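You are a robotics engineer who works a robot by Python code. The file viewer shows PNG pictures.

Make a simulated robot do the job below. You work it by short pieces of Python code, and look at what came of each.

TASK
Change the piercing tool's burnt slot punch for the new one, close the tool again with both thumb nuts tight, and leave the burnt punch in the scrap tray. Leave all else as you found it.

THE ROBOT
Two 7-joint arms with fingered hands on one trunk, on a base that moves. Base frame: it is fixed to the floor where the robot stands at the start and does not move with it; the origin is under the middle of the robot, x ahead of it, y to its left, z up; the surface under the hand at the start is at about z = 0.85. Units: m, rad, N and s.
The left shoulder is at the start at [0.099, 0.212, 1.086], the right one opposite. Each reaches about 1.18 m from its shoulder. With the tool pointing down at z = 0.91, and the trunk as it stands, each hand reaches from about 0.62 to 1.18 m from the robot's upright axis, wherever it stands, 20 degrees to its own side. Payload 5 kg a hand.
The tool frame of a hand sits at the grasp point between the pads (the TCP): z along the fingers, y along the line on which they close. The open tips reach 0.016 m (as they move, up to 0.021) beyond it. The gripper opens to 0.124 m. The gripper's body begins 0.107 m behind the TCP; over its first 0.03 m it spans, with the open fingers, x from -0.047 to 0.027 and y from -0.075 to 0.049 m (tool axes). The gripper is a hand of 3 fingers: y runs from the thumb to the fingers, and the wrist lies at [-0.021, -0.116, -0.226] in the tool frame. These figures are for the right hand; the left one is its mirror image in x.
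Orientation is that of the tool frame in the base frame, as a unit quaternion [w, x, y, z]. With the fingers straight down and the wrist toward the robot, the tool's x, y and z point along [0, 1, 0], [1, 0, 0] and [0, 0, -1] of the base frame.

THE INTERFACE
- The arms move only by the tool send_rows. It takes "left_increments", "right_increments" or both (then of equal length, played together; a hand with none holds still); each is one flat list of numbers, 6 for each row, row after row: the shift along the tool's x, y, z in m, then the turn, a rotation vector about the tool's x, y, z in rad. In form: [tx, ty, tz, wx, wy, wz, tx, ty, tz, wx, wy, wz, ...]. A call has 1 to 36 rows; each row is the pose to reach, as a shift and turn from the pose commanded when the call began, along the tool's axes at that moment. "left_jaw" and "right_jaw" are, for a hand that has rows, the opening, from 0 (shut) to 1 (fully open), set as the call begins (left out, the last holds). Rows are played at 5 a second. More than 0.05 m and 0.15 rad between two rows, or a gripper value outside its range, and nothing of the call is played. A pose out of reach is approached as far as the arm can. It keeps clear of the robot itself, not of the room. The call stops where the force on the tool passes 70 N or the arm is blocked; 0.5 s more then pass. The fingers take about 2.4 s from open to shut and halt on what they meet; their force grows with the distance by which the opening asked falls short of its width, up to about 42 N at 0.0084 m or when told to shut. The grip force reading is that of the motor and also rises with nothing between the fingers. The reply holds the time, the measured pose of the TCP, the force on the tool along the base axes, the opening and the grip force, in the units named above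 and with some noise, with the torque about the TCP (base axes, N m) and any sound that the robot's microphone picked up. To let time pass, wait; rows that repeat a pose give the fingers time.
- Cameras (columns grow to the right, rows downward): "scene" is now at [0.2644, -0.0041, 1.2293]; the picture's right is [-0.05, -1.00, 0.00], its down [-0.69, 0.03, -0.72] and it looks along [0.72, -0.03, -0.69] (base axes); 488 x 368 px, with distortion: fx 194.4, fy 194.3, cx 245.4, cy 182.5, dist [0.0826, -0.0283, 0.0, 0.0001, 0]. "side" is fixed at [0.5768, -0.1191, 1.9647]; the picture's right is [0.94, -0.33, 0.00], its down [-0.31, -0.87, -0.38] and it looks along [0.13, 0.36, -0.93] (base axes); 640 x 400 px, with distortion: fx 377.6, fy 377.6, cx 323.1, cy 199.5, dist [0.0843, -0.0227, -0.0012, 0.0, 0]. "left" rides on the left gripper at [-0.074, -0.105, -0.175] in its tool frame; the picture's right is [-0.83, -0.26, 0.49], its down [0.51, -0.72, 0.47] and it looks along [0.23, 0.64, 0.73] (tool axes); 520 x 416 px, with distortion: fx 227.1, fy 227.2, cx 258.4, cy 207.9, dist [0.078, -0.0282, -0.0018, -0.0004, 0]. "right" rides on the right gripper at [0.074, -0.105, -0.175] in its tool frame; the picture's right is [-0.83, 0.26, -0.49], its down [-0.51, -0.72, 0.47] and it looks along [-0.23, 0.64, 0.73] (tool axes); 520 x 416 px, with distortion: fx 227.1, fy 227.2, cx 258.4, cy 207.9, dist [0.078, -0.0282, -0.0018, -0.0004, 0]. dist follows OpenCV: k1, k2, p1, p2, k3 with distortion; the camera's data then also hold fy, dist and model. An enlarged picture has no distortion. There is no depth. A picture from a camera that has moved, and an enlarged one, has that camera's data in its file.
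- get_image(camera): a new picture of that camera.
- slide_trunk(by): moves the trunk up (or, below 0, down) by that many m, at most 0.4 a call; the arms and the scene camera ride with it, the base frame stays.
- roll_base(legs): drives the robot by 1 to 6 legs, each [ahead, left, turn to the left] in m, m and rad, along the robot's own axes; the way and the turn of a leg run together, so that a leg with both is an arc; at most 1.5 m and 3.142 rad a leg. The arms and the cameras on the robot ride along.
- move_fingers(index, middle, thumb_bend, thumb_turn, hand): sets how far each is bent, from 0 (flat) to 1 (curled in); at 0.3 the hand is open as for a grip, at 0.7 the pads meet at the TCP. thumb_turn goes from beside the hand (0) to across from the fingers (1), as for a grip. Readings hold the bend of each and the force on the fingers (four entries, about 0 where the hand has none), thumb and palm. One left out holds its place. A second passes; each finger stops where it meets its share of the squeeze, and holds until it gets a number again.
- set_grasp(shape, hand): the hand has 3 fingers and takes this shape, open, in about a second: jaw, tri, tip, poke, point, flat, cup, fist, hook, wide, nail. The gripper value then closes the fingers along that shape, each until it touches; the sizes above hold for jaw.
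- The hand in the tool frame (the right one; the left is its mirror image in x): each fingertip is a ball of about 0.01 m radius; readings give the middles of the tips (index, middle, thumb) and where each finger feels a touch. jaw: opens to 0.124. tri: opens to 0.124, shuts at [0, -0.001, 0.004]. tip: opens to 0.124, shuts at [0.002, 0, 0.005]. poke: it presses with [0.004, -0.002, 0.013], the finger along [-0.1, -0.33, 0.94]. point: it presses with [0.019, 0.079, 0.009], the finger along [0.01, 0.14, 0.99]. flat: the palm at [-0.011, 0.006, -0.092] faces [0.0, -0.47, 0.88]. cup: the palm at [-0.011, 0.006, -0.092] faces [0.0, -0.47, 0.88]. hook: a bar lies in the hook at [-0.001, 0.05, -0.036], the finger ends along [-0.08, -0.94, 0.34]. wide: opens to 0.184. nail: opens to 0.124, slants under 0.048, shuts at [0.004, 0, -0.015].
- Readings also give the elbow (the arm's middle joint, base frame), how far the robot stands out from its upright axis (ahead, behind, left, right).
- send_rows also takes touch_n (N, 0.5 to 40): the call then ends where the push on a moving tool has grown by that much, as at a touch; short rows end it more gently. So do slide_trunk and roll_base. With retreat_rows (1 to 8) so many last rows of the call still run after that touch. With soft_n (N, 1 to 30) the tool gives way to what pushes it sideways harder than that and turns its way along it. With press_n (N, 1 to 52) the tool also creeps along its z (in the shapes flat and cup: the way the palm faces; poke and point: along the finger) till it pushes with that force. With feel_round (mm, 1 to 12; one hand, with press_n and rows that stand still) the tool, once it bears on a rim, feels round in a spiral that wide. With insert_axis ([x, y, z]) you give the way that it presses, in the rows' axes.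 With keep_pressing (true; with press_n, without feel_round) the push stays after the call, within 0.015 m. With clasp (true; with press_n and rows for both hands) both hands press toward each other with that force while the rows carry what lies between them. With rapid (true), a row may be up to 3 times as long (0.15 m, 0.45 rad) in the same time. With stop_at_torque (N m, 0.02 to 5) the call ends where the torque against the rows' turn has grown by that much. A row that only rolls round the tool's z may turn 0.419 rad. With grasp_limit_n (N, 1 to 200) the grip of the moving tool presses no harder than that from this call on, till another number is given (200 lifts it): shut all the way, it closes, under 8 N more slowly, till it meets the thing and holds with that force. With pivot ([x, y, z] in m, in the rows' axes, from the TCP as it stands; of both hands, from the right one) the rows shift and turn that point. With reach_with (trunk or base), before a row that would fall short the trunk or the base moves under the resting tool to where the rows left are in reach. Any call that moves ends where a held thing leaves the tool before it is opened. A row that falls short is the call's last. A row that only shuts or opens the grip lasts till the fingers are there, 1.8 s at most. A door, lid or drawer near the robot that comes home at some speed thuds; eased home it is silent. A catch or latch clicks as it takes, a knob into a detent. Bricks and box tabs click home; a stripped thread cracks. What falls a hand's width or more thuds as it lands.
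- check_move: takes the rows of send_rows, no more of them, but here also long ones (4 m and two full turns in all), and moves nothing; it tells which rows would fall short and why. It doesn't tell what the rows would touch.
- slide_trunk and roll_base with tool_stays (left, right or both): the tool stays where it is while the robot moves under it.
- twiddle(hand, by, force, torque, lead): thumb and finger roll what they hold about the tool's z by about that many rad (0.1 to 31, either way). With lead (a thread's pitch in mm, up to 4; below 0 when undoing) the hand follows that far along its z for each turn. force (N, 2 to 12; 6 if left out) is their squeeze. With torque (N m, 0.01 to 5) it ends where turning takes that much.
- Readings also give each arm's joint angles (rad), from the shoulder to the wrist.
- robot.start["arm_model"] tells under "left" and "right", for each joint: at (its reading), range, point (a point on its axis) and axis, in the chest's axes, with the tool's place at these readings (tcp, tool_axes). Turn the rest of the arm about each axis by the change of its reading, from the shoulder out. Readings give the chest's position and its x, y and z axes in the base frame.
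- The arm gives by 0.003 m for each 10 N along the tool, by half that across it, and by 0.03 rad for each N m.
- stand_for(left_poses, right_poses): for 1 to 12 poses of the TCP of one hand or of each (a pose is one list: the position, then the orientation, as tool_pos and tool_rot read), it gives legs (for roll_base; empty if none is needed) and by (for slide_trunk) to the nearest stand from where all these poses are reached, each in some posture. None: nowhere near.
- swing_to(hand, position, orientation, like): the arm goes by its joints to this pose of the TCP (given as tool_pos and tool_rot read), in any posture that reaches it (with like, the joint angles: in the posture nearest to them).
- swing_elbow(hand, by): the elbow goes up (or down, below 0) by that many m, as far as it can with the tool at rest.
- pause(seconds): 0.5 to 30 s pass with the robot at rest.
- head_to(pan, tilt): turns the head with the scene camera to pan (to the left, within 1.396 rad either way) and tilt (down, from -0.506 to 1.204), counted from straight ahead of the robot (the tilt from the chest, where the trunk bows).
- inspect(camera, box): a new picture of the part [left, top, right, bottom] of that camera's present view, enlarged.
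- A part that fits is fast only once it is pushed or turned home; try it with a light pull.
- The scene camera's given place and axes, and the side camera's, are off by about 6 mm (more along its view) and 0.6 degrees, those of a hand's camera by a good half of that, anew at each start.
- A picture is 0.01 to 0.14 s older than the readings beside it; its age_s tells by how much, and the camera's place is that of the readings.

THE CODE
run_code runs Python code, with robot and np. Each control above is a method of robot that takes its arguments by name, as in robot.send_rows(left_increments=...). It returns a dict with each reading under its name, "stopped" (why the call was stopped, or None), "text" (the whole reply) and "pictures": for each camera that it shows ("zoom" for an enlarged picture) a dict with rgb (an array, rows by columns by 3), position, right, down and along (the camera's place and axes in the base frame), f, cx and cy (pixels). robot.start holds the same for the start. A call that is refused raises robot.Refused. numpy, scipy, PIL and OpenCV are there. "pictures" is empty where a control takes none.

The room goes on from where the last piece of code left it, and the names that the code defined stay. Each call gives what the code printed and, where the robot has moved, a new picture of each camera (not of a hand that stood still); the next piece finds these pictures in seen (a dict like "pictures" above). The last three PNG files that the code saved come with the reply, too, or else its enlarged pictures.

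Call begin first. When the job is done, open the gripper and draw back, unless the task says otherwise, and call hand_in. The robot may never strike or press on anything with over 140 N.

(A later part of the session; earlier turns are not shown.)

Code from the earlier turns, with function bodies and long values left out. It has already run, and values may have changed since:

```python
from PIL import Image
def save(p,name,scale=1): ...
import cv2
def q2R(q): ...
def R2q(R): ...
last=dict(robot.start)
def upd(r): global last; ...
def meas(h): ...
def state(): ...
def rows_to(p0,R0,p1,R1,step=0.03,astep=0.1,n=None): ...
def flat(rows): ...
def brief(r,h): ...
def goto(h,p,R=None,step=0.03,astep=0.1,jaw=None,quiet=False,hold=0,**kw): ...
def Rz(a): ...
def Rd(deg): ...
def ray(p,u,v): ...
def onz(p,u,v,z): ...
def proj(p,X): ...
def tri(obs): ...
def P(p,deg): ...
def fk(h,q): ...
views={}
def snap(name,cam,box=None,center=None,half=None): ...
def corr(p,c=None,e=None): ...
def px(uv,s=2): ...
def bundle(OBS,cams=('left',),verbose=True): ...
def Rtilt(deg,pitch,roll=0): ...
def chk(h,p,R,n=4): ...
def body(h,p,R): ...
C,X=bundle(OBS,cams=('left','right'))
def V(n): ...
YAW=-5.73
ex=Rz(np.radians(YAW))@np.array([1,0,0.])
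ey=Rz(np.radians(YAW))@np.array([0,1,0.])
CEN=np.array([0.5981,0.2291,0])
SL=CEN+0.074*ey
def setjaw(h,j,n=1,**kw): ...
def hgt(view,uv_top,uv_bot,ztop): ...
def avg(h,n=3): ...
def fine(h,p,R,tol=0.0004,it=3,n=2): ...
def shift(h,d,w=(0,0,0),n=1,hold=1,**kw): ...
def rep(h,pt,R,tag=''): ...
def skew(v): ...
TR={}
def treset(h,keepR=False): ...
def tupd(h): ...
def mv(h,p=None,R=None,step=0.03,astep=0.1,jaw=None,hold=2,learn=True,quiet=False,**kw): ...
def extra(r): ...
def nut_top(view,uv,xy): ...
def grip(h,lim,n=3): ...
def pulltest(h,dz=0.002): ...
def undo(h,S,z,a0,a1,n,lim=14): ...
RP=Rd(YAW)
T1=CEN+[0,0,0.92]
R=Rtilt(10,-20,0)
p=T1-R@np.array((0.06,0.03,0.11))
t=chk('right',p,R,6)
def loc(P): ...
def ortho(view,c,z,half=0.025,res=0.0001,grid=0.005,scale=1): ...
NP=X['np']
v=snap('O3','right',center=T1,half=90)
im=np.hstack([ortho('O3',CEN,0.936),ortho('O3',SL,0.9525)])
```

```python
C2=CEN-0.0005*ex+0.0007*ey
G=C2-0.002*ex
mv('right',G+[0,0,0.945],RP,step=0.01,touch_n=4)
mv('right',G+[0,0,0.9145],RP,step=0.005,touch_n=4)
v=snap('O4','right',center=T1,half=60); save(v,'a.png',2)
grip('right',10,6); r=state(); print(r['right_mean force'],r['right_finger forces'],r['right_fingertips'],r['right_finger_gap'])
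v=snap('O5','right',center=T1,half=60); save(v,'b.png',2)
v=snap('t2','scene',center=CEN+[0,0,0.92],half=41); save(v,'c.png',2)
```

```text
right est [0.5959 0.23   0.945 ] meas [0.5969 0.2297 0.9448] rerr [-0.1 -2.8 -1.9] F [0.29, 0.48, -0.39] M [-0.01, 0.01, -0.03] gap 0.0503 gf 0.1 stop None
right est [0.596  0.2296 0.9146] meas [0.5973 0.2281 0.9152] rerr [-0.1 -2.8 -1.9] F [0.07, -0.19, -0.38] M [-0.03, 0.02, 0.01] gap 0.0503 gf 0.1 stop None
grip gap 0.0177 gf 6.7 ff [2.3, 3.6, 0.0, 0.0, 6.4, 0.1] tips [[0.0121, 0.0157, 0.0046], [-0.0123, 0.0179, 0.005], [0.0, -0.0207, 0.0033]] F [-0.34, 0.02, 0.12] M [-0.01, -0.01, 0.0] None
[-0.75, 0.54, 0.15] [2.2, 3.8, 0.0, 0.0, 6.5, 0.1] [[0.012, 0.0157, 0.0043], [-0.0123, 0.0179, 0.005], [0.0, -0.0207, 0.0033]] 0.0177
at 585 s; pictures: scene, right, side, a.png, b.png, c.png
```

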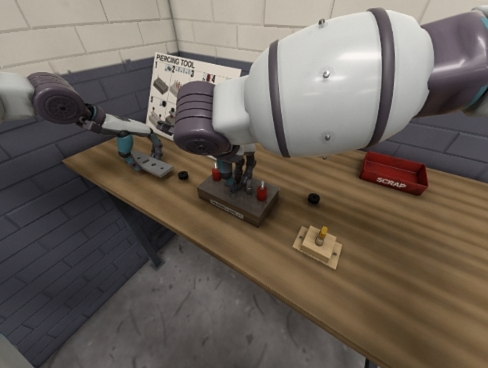

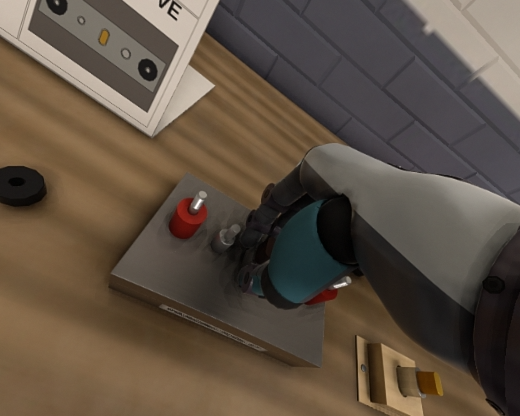

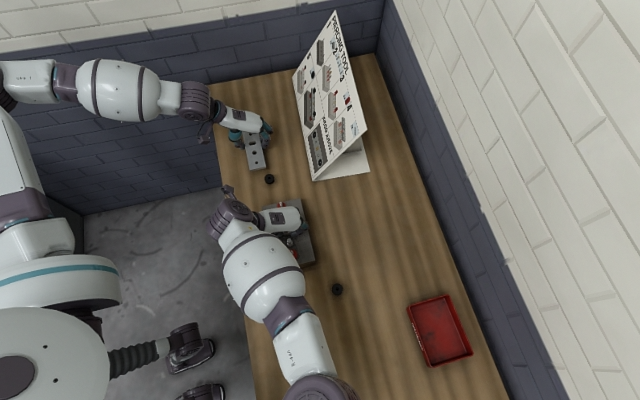

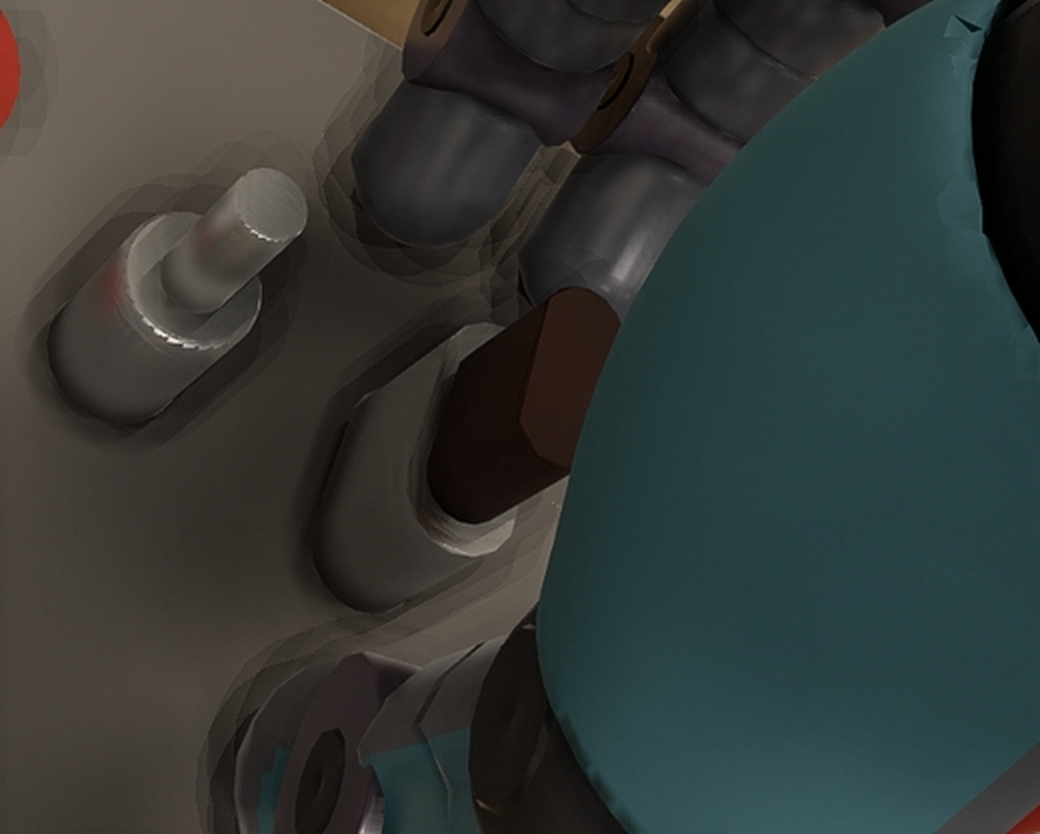

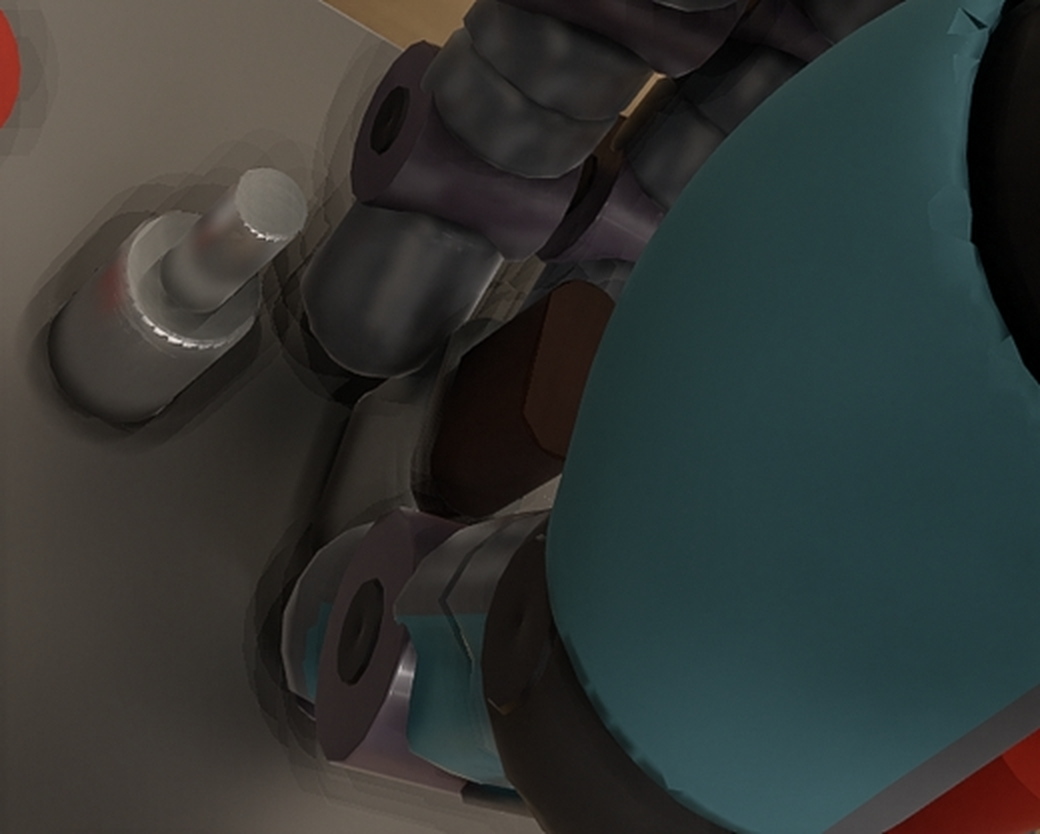

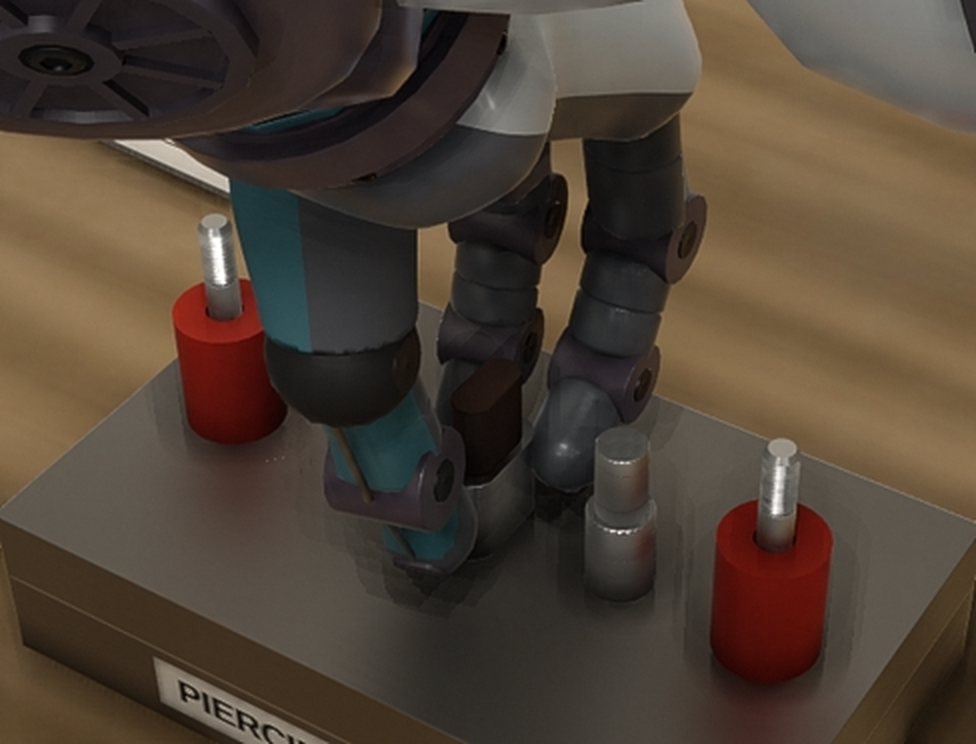

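```python
grip('right',14,4)
for dz in [0.002,0.004,0.008,0.012,0.016]:
    r=mv('right',G+[0,0,0.9145+dz],RP,step=0.001,hold=3,learn=False); print(r['right_fingertips'],r['right_finger forces'])
    if r['stopped'] or r['right_mean force'][2]<-9: break
v=snap('O6','right',center=TR['right']['p']+[0,0,0.005],half=60); save(v,'b.png',2)
v=snap('t2','scene',center=CEN+[0,0,0.92],half=41); save(v,'c.png',2)
```

```text
grip gap 0.0178 gf 9.8 ff [3.7, 5.7, 0.0, 0.0, 8.4, 0.1] tips [[0.0119, 0.0155, 0.004], [-0.0123, 0.0179, 0.005], [0.0, -0.0207, 0.0033]] F [-1.02, 0.29, 0.27] M [0.01, 0.04, 0.02] None
right est [0.5957 0.23   0.9165] meas [0.5961 0.2303 0.9153] rerr [-0.3 -5.7 -1.9] F [0.53, -0.13, -0.98] M [0.03, 0.0, 0.01] gap 0.0176 gf 9.7 stop None
[[0.0119, 0.0155, 0.004], [-0.0123, 0.0179, 0.005], [0.0, -0.0207, 0.0033]] [4.1, 6.3, 0.0, 0.0, 7.7, 0.1]
right est [0.5957 0.23   0.9185] meas [0.5945 0.2301 0.9187] rerr [-0.1 -2.8 -1.9] F [0.18, -0.18, -1.81] M [-0.02, 0.01, 0.01] gap 0.0173 gf 11.6 stop None
[[0.0119, 0.0155, 0.004], [-0.0123, 0.0179, 0.005], [0.0, -0.0186, 0.0035]] [4.8, 7.9, 0.1, 0.0, 9.1, 0.0]
right est [0.5957 0.23   0.9225] meas [0.595  0.231  0.9228] rerr [-0.1 -2.8 -1.9] F [0.27, 0.07, -1.29] M [0.03, -0.04, -0.01] gap 0.0165 gf 12.8 stop None
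[[0.0125, 0.0158, 0.0038], [-0.0129, 0.0184, 0.0052], [0.0, -0.0186, 0.0035]] [4.6, 7.8, 0.0, 0.0, 10.3, 0.0]
right est [0.5957 0.23   0.9265] meas [0.5956 0.2317 0.9262] rerr [-0.1 -2.8 -1.9] F [-0.17, -0.02, -1.66] M [-0.02, -0.01, -0.01] gap 0.0172 gf 13.8 stop None
[[0.0125, 0.0158, 0.0038], [-0.0128, 0.0177, 0.0045], [0.0, -0.0186, 0.0035]] [5.4, 9.6, 0.0, 0.0, 12.1, 0.0]
right est [0.5957 0.23   0.9305] meas [0.5965 0.2298 0.9317] rerr [-0.1 -2.8 -1.9] F [-0.64, 0.12, -1.53] M [0.03, 0.05, -0.01] gap 0.0173 gf 13.7 stop None
[[0.0125, 0.0158, 0.0038], [-0.0128, 0.0177, 0.0045], [0.0, -0.0186, 0.0035]] [5.4, 9.1, 0.0, 0.1, 12.6, 0.1]
at 594 s; pictures: scene, right, side, b.png, c.png
```

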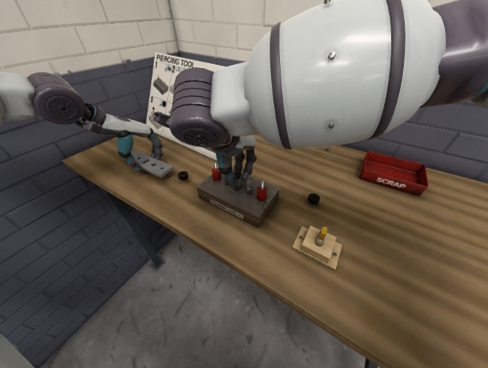

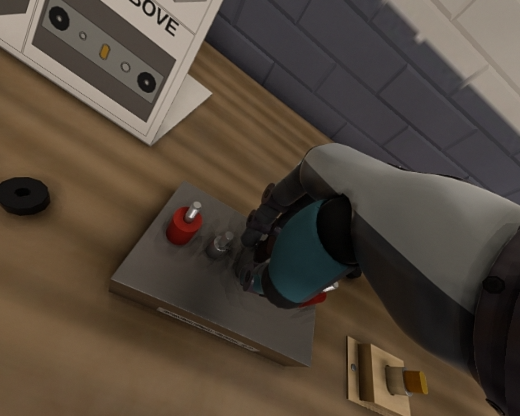

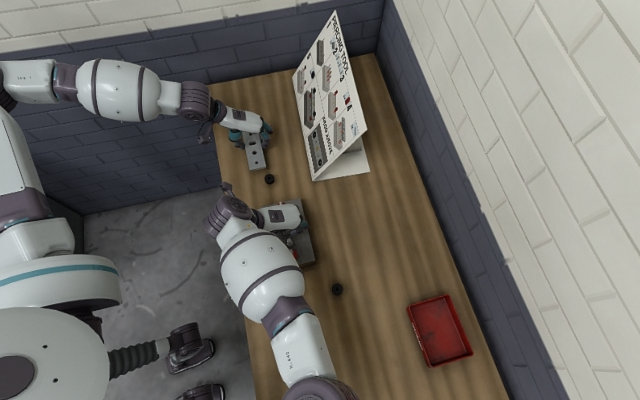

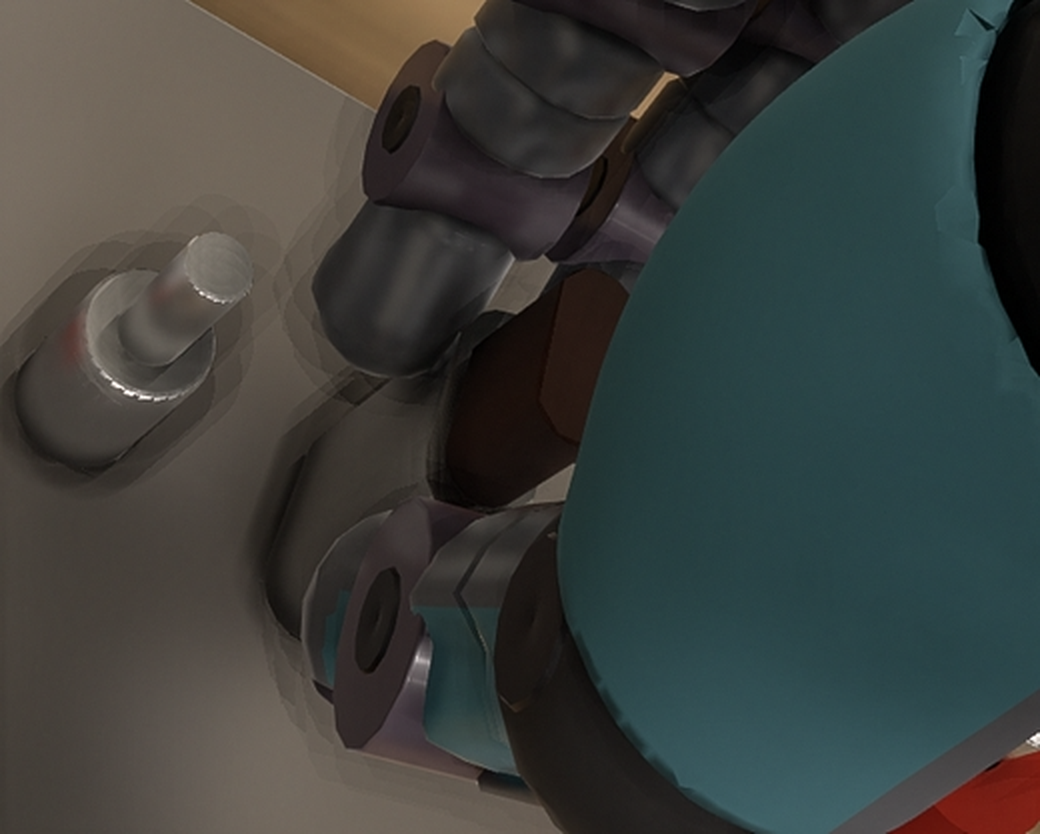

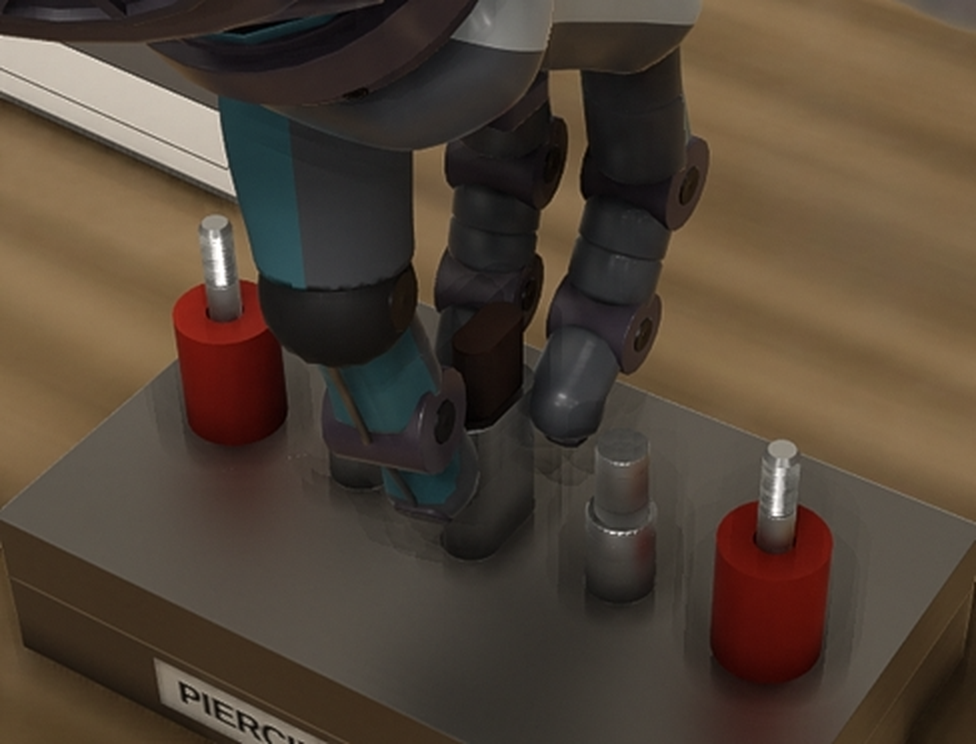

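```python
for dz in [0.020,0.024]:
    r=mv('right',G+[0,0,0.9145+dz],RP,step=0.001,hold=3,learn=False)
v=snap('ref24','right',box=[200,215,300,295+16]); save(v,'a.png',2)
v=snap('ref24s','scene',center=CEN+[0,0,0.905],half=41); save(v,'b.png',2)
r=mv('right',G+[0,0,0.9145+0.04],RP,step=0.002,hold=3,learn=False)
v=snap('t2','scene',center=CEN+[0,0,0.905],half=41); save(v,'c.png',2)
v=snap('ref40','right',box=[200,215,300,295+16])
```

```text
right est [0.5957 0.23   0.9345] meas [0.5954 0.2303 0.9352] rerr [-0.1 -2.8 -1.9] F [0.0, 0.16, -1.43] M [0.03, 0.02, -0.02] gap 0.0173 gf 14.0 stop None
right est [0.5957 0.23   0.9385] meas [0.5948 0.2303 0.9399] rerr [-0.1 -2.8 -1.9] F [-0.35, 0.07, -1.24] M [0.0, -0.02, 0.01] gap 0.0172 gf 13.7 stop None
right est [0.5957 0.23   0.9545] meas [0.5959 0.2311 0.9549] rerr [-0.1 -2.8 -1.9] F [-0.11, 0.02, -1.21] M [-0.03, 0.01, -0.01] gap 0.0146 gf 14.2 stop None
at 600 s; pictures: scene, right, side, a.png, b.png, c.png
```

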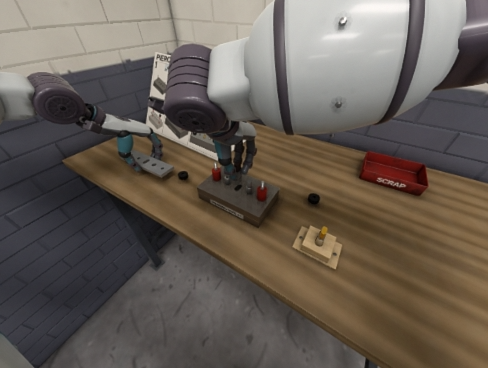

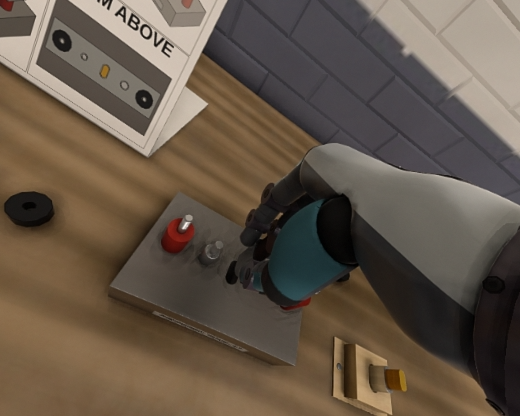

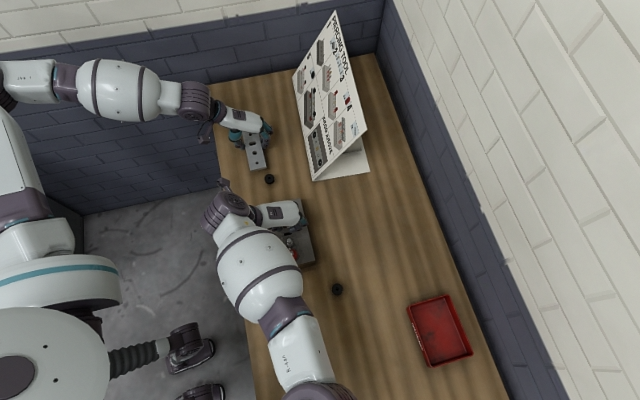

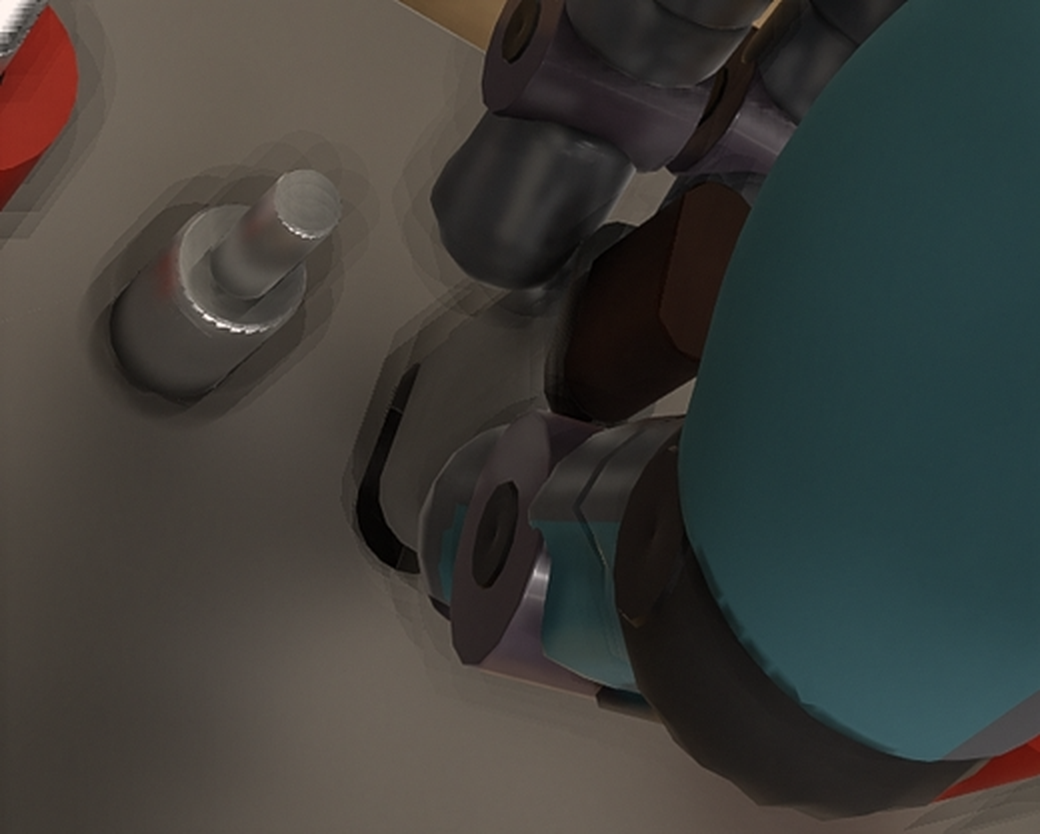

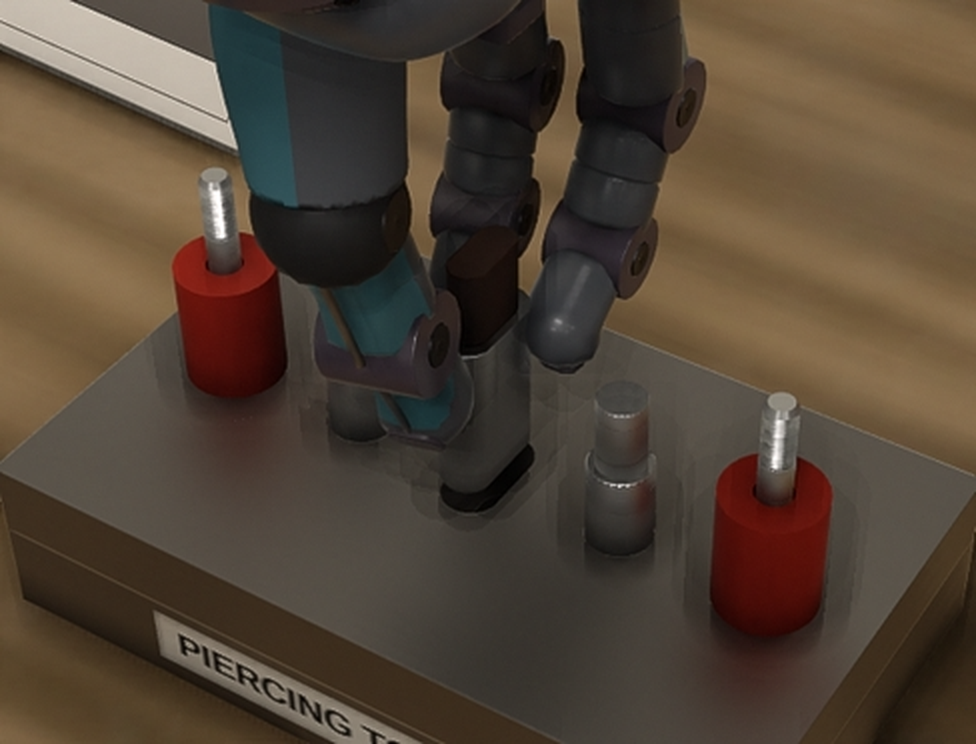

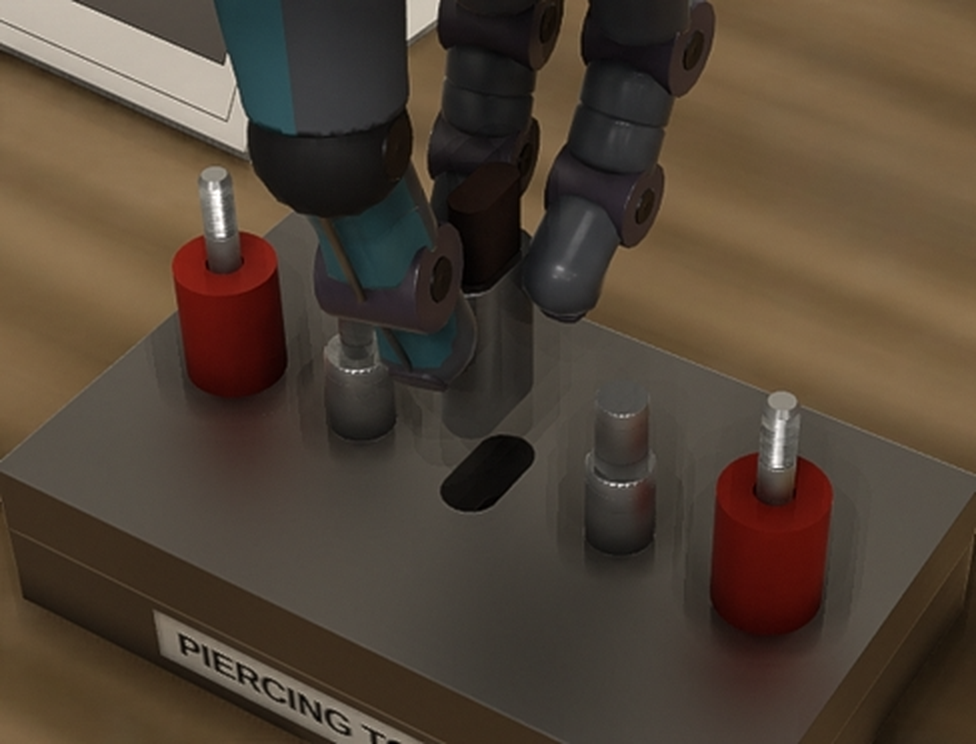

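```python
print(last['right_fingertips'],last['right_finger forces'])
mv('right',G+[0,0,1.02],RP,step=0.006,learn=False); print(last['right_fingertips'],last['right_finger forces'])
v=snap('held_old','right',box=[200,215,300,311])
views['sd']=dict(seen['side'],cam='side')
for uv in [(407,303),(449,294),(472,354),(429,367)]: print(onz(V('sd'),*uv,0.885))
mv('right',[0.76,-0.08,1.02],Rd(5),step=0.02); print(last['right_fingertips'],last['right_finger forces'])
mv('right',[0.80,-0.20,1.02],Rd(5),step=0.02)
v=snap('tray1','right',center=[0.90,-0.12,0.87],half=110); save(v,'a.png',2)
v=snap('tray2','scene',center=[0.90,-0.12,0.87],half=55); save(v,'b.png',2)
v=snap('tray3','side',center=[0.90,-0.12,0.87],half=70); save(v,'c.png',1.5)
```

```text
[[0.0131, 0.016, 0.0052], [-0.0132, 0.0159, 0.0042], [0.0001, -0.0166, 0.0028]] [8.1, 7.6, 0.0, 0.0, 11.3, 0.0]
right est [0.5957 0.23   1.02  ] meas [0.5959 0.2309 1.0208] rerr [-0.1 -2.8 -1.9] F [0.22, 0.19, -1.18] M [-0.02, 0.03, -0.02] gap 0.0146 gf 13.9 stop None
[[0.0131, 0.016, 0.0052], [-0.0132, 0.0159, 0.0042], [0.0001, -0.0166, 0.0028]] [8.2, 7.6, 0.1, 0.0, 11.3, 0.1]
[ 0.8394 -0.0699  0.885 ]
[ 0.9587 -0.0854  0.885 ]
[ 0.9439 -0.2399  0.885 ]
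[ 0.8257 -0.2321  0.885 ]
right est [ 0.7584 -0.0794  1.0207] meas [ 0.7576 -0.0785  1.021 ] rerr [ 2.6  5.8 -3.8] F [0.21, 0.27, -1.55] M [-0.04, 0.02, 0.0] gap 0.0145 gf 13.9 stop None
[[0.0131, 0.016, 0.0052], [-0.0132, 0.0159, 0.0042], [0.001, -0.0169, 0.0024]] [8.4, 7.8, 0.0, 0.1, 11.1, 0.1]
right est [ 0.8015 -0.1999  1.0197] meas [ 0.8029 -0.2002  1.0195] rerr [2.8 0.1 1.8] F [0.1, -0.13, -1.33] M [0.01, 0.02, -0.03] gap 0.0145 gf 14.0 stop None
at 609 s; pictures: scene, right, side, a.png, b.png, c.png
```

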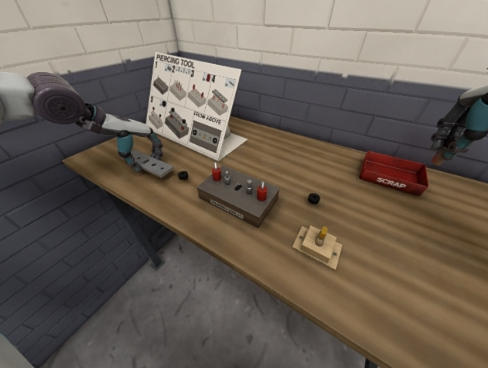

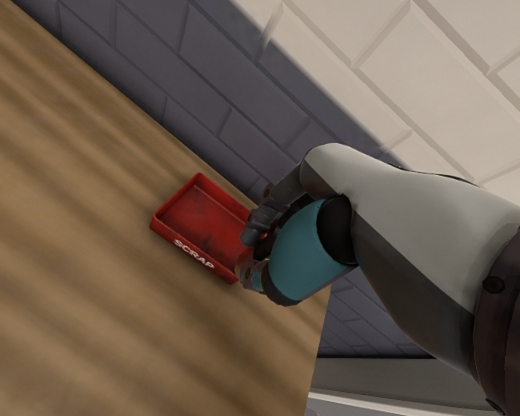

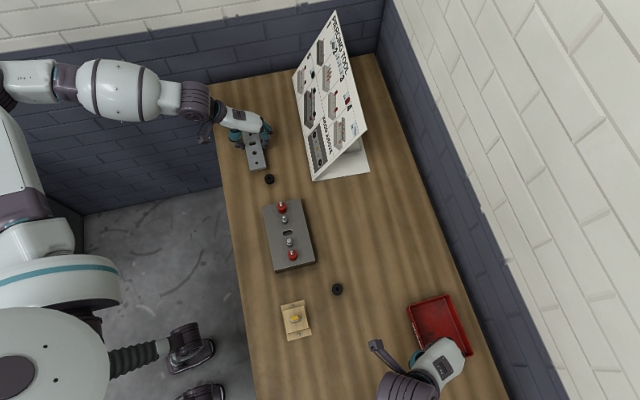

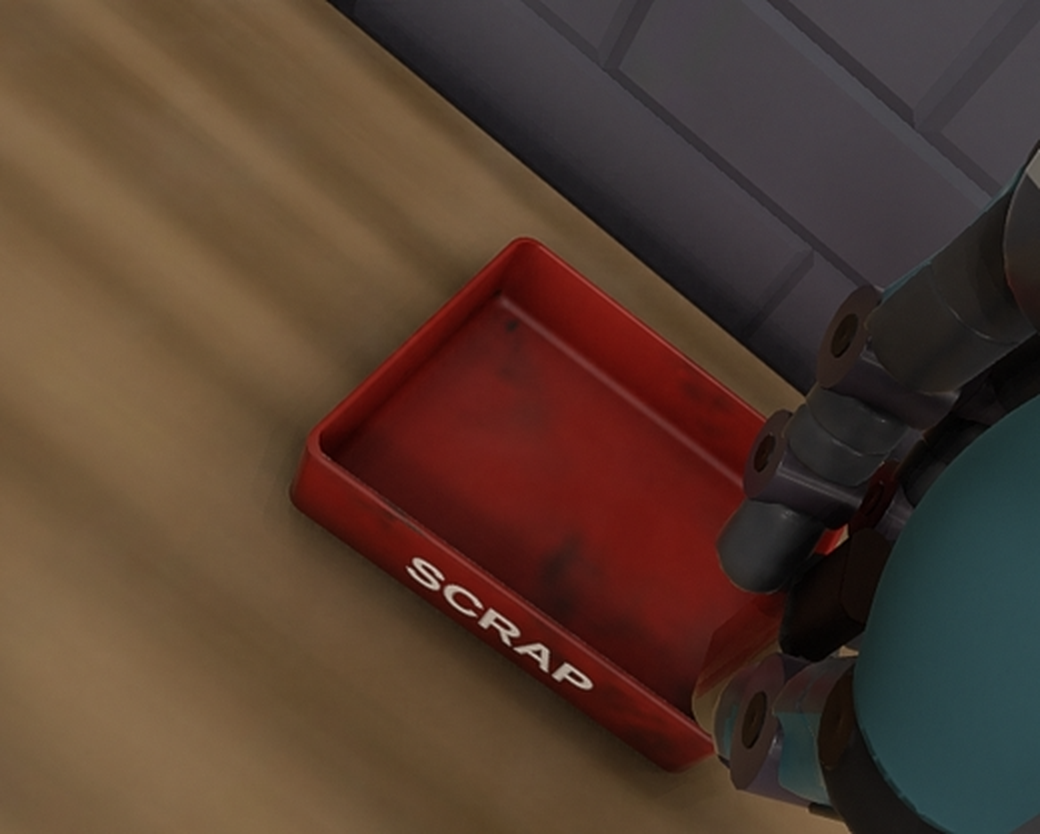

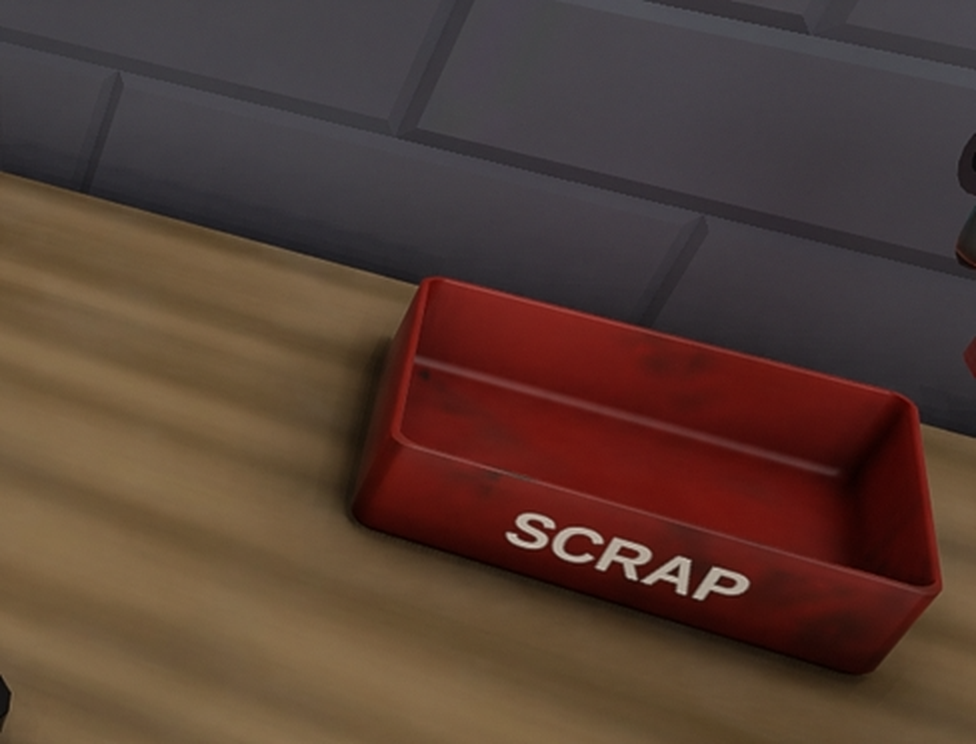

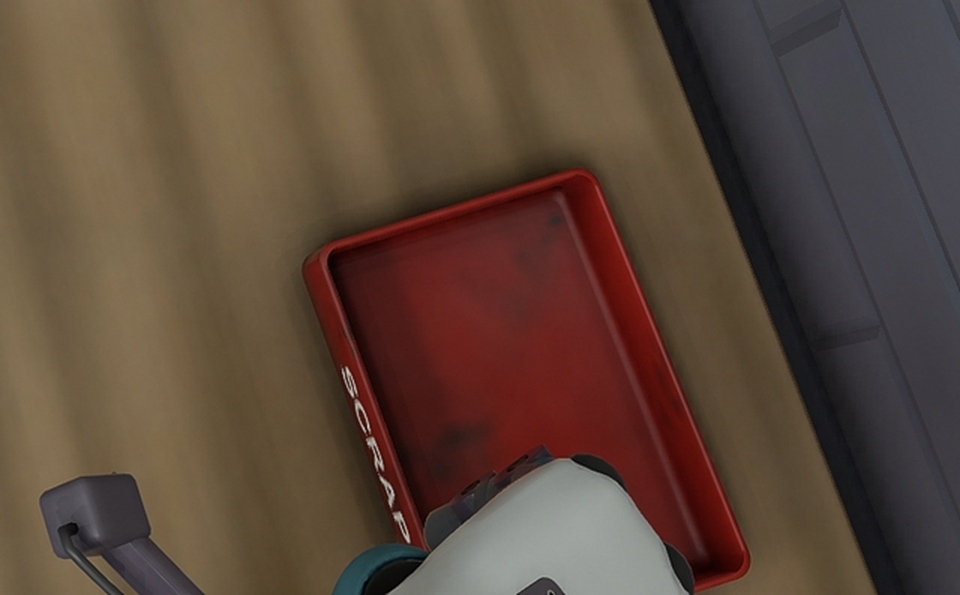

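```python
a,_=tri([(V('tray1'),*px((312,443))),(V('tray2'),*px((395,437))),(V('tray3'),*px((322,250),1.5))]); print(a,_)
b,_=tri([(V('tray1'),*px((525,240))),(V('tray2'),*px((432,279))),(V('tray3'),*px((588,172),1.5))]); print(b,_)
print(onz(V('tray1'),*px((293,498)),0.851), onz(V('tray1'),*px((675,770)),0.851), onz(V('tray2'),*px((938,588)),a[2]),onz(V('tray2'),*px((912,399)),a[2]))
RT=Rtilt(YAW,0,40); print(RT[:,2])
TP=np.array([0.897,-0.152,0])
print(chk('right',TP+[0,0,0.96],RT,6)); print(chk('right',TP+[0,0,0.885],RT,6))
```

```text
[ 0.8476 -0.0806  0.8732] [0.0071, 0.0055, 0.0042]
[ 0.962  -0.0891  0.8738] [0.0078, 0.0073, 0.0035]
[ 0.8469 -0.0814  0.851 ] [ 0.8368 -0.2335  0.851 ] [ 0.8337 -0.241   0.8732] [ 0.9438 -0.2477  0.8732]
[ 0.0642  0.6396 -0.766 ]
every row is in reach
right fingertips at the last pose, as now bent (base frame): [[0.914, -0.14, 0.964], [0.911, -0.161, 0.948], [0.879, -0.147, 0.958]]
every row is in reach
right fingertips at the last pose, as now bent (base frame): [[0.914, -0.14, 0.889], [0.911, -0.161, 0.873], [0.88, -0.147, 0.883]]
at 609 s; pictures: scene, side
```

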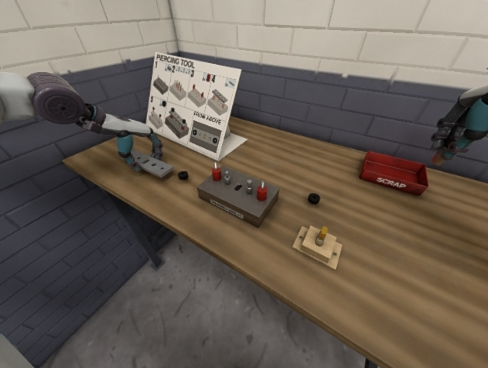

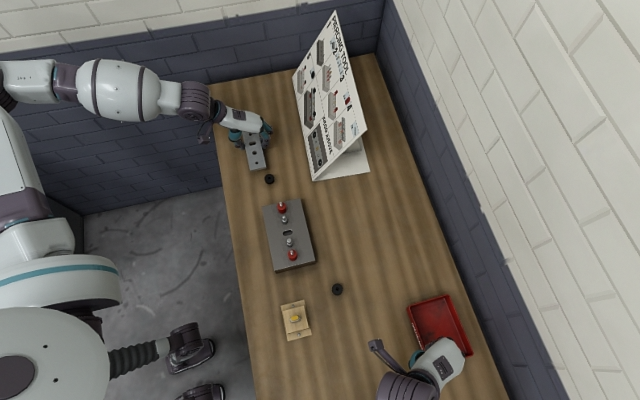

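```python
mv('right',TP+[0,0,0.98],RP,step=0.02)
mv('right',TP+[0,0,0.935],RT,step=0.01,astep=0.07)
v=snap('t','right',center=TP+[0,0,0.89],half=110); save(v,'a.png',1.5)
r=mv('right',TP+[0,0,0.88],RT,step=0.002,touch_n=1.5,learn=False)
r=state(); print(r['right_mean force'],r['right_fingertips'])
v=snap('t','right',center=TP+[0,0,0.88],half=110); save(v,'b.png',1.5)
v=snap('t2','scene',center=[0.90,-0.15,0.88],half=50); save(v,'c.png',2)
```

```text
right est [ 0.8974 -0.1518  0.9799] meas [ 0.898  -0.1515  0.9796] rerr [-0.1 -2.8  0.9] F [0.15, 0.21, -1.6] M [0.0, 0.04, 0.01] gap 0.0145 gf 14.0 stop None
right est [ 0.8964 -0.152   0.9349] meas [ 0.8949 -0.152   0.9347] rerr [ 5.7 -2.6  2.8] F [0.14, -0.36, -1.06] M [-0.02, -0.01, 0.0] gap 0.0145 gf 14.0 stop None
right est [ 0.8975 -0.1522  0.8886] meas [ 0.8975 -0.1522  0.8886] rerr [ 5.2 -2.   1.6] F [-0.1, -0.2, -0.4] M [0.01, 0.02, 0.01] gap 0.0143 gf 14.4 stop stopped in row 26 (right hand): the force on the tool changed by as much as was asked; the commanded pose now lies on the row's line, as far along as the tool got
[-0.22, -0.01, -0.68] [[0.0131, 0.016, 0.0052], [-0.0132, 0.0159, 0.0042], [0.001, -0.0169, 0.0024]]
at 620 s; pictures: scene, right, side, a.png, b.png, c.png
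```

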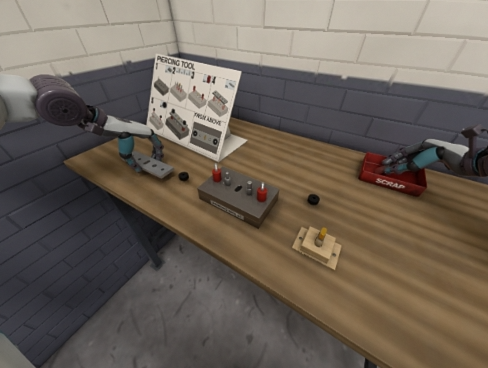

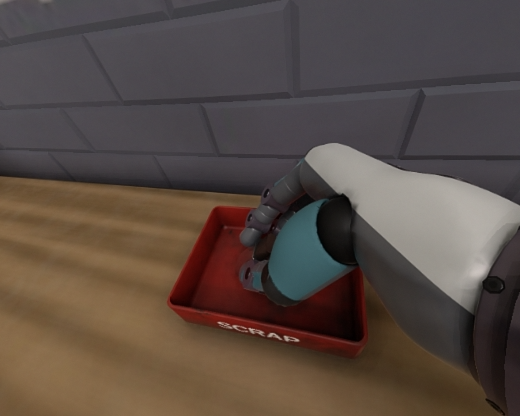

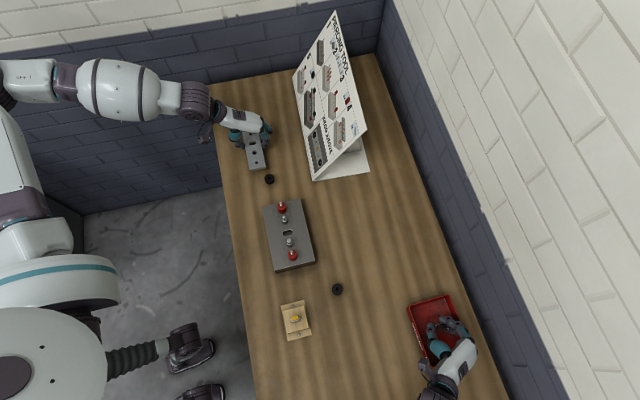

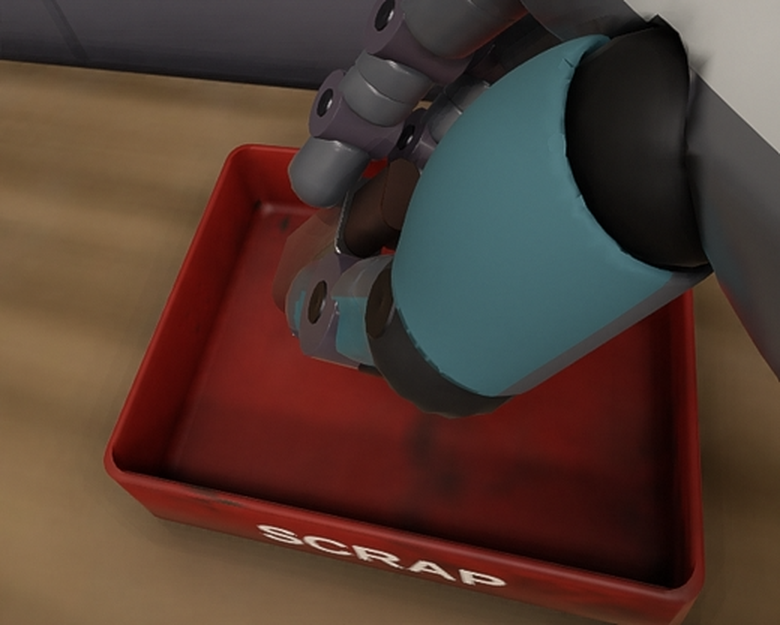

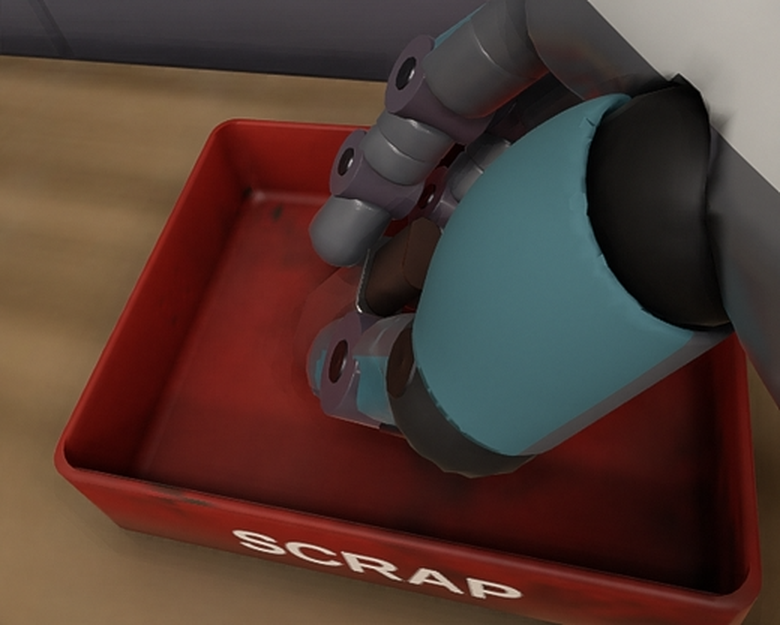

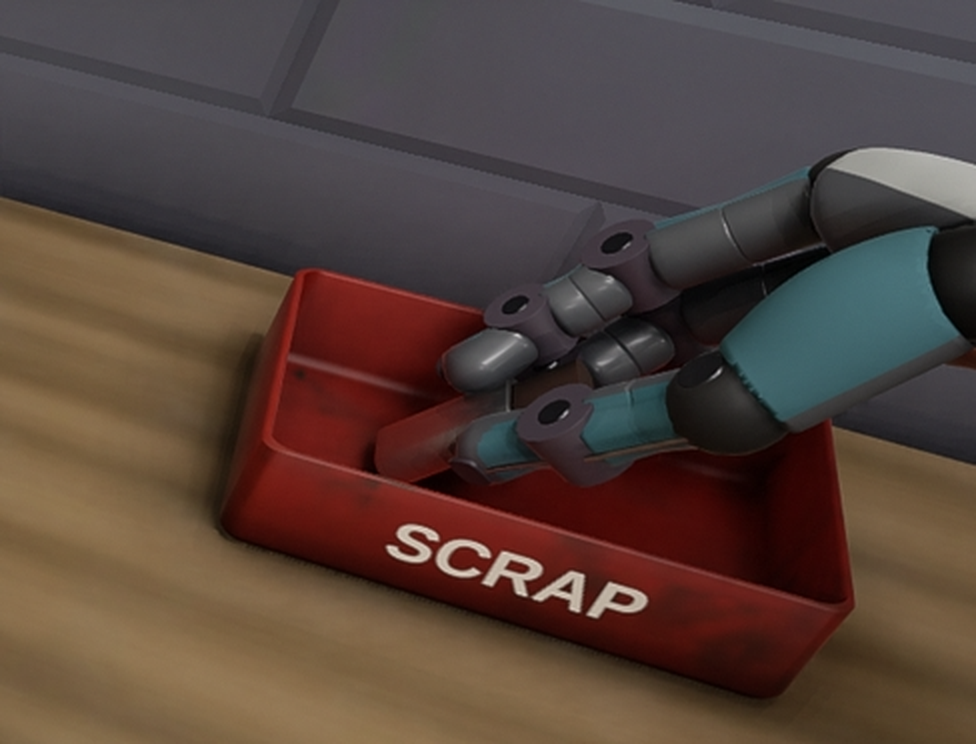

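```python
r=setjaw('right',0.33,4); extra(r); brief(r,'right')
r=mv('right',TP+[0,0,0.95],RT,step=0.008); extra(r)
r=mv('right',[0.82,-0.17,1.0],RP,step=0.02,astep=0.1)
v=snap('t','right',center=TP+[0,0,0.86],half=100); save(v,'a.png',1.5)
v=snap('t2','scene',center=[0.90,-0.15,0.88],half=50); save(v,'c.png',1.5)
```

```text
> right joints allow a turn about the tool's z of: [2.793, -0.175]
right pos [0.8957, -0.1516, 0.8904] rot [-0.229, 0.696, 0.631, 0.256] F [-2.0, 1.9, 0.4] M [-0.05, 0.0, 0.01] gap 0.0415 gf 0.1 stopped None
right est [ 0.8968 -0.1515  0.9497] meas [ 0.8967 -0.151   0.9494] rerr [ 5.2 -2.   1.6] F [0.22, 0.06, -0.1] M [0.0, 0.0, 0.01] gap 0.0421 gf 0.1 stop None
  > right joints allow a turn about the tool's z of: [2.793, -3.142]
right est [ 0.8202 -0.1704  0.9991] meas [ 0.8205 -0.1711  0.9978] rerr [-2.8  0.1 -3.2] F [-0.11, 0.1, -0.02] M [-0.02, -0.02, 0.0] gap 0.0421 gf 0.2 stop None
at 626 s; pictures: scene, right, side, a.png, c.png
```

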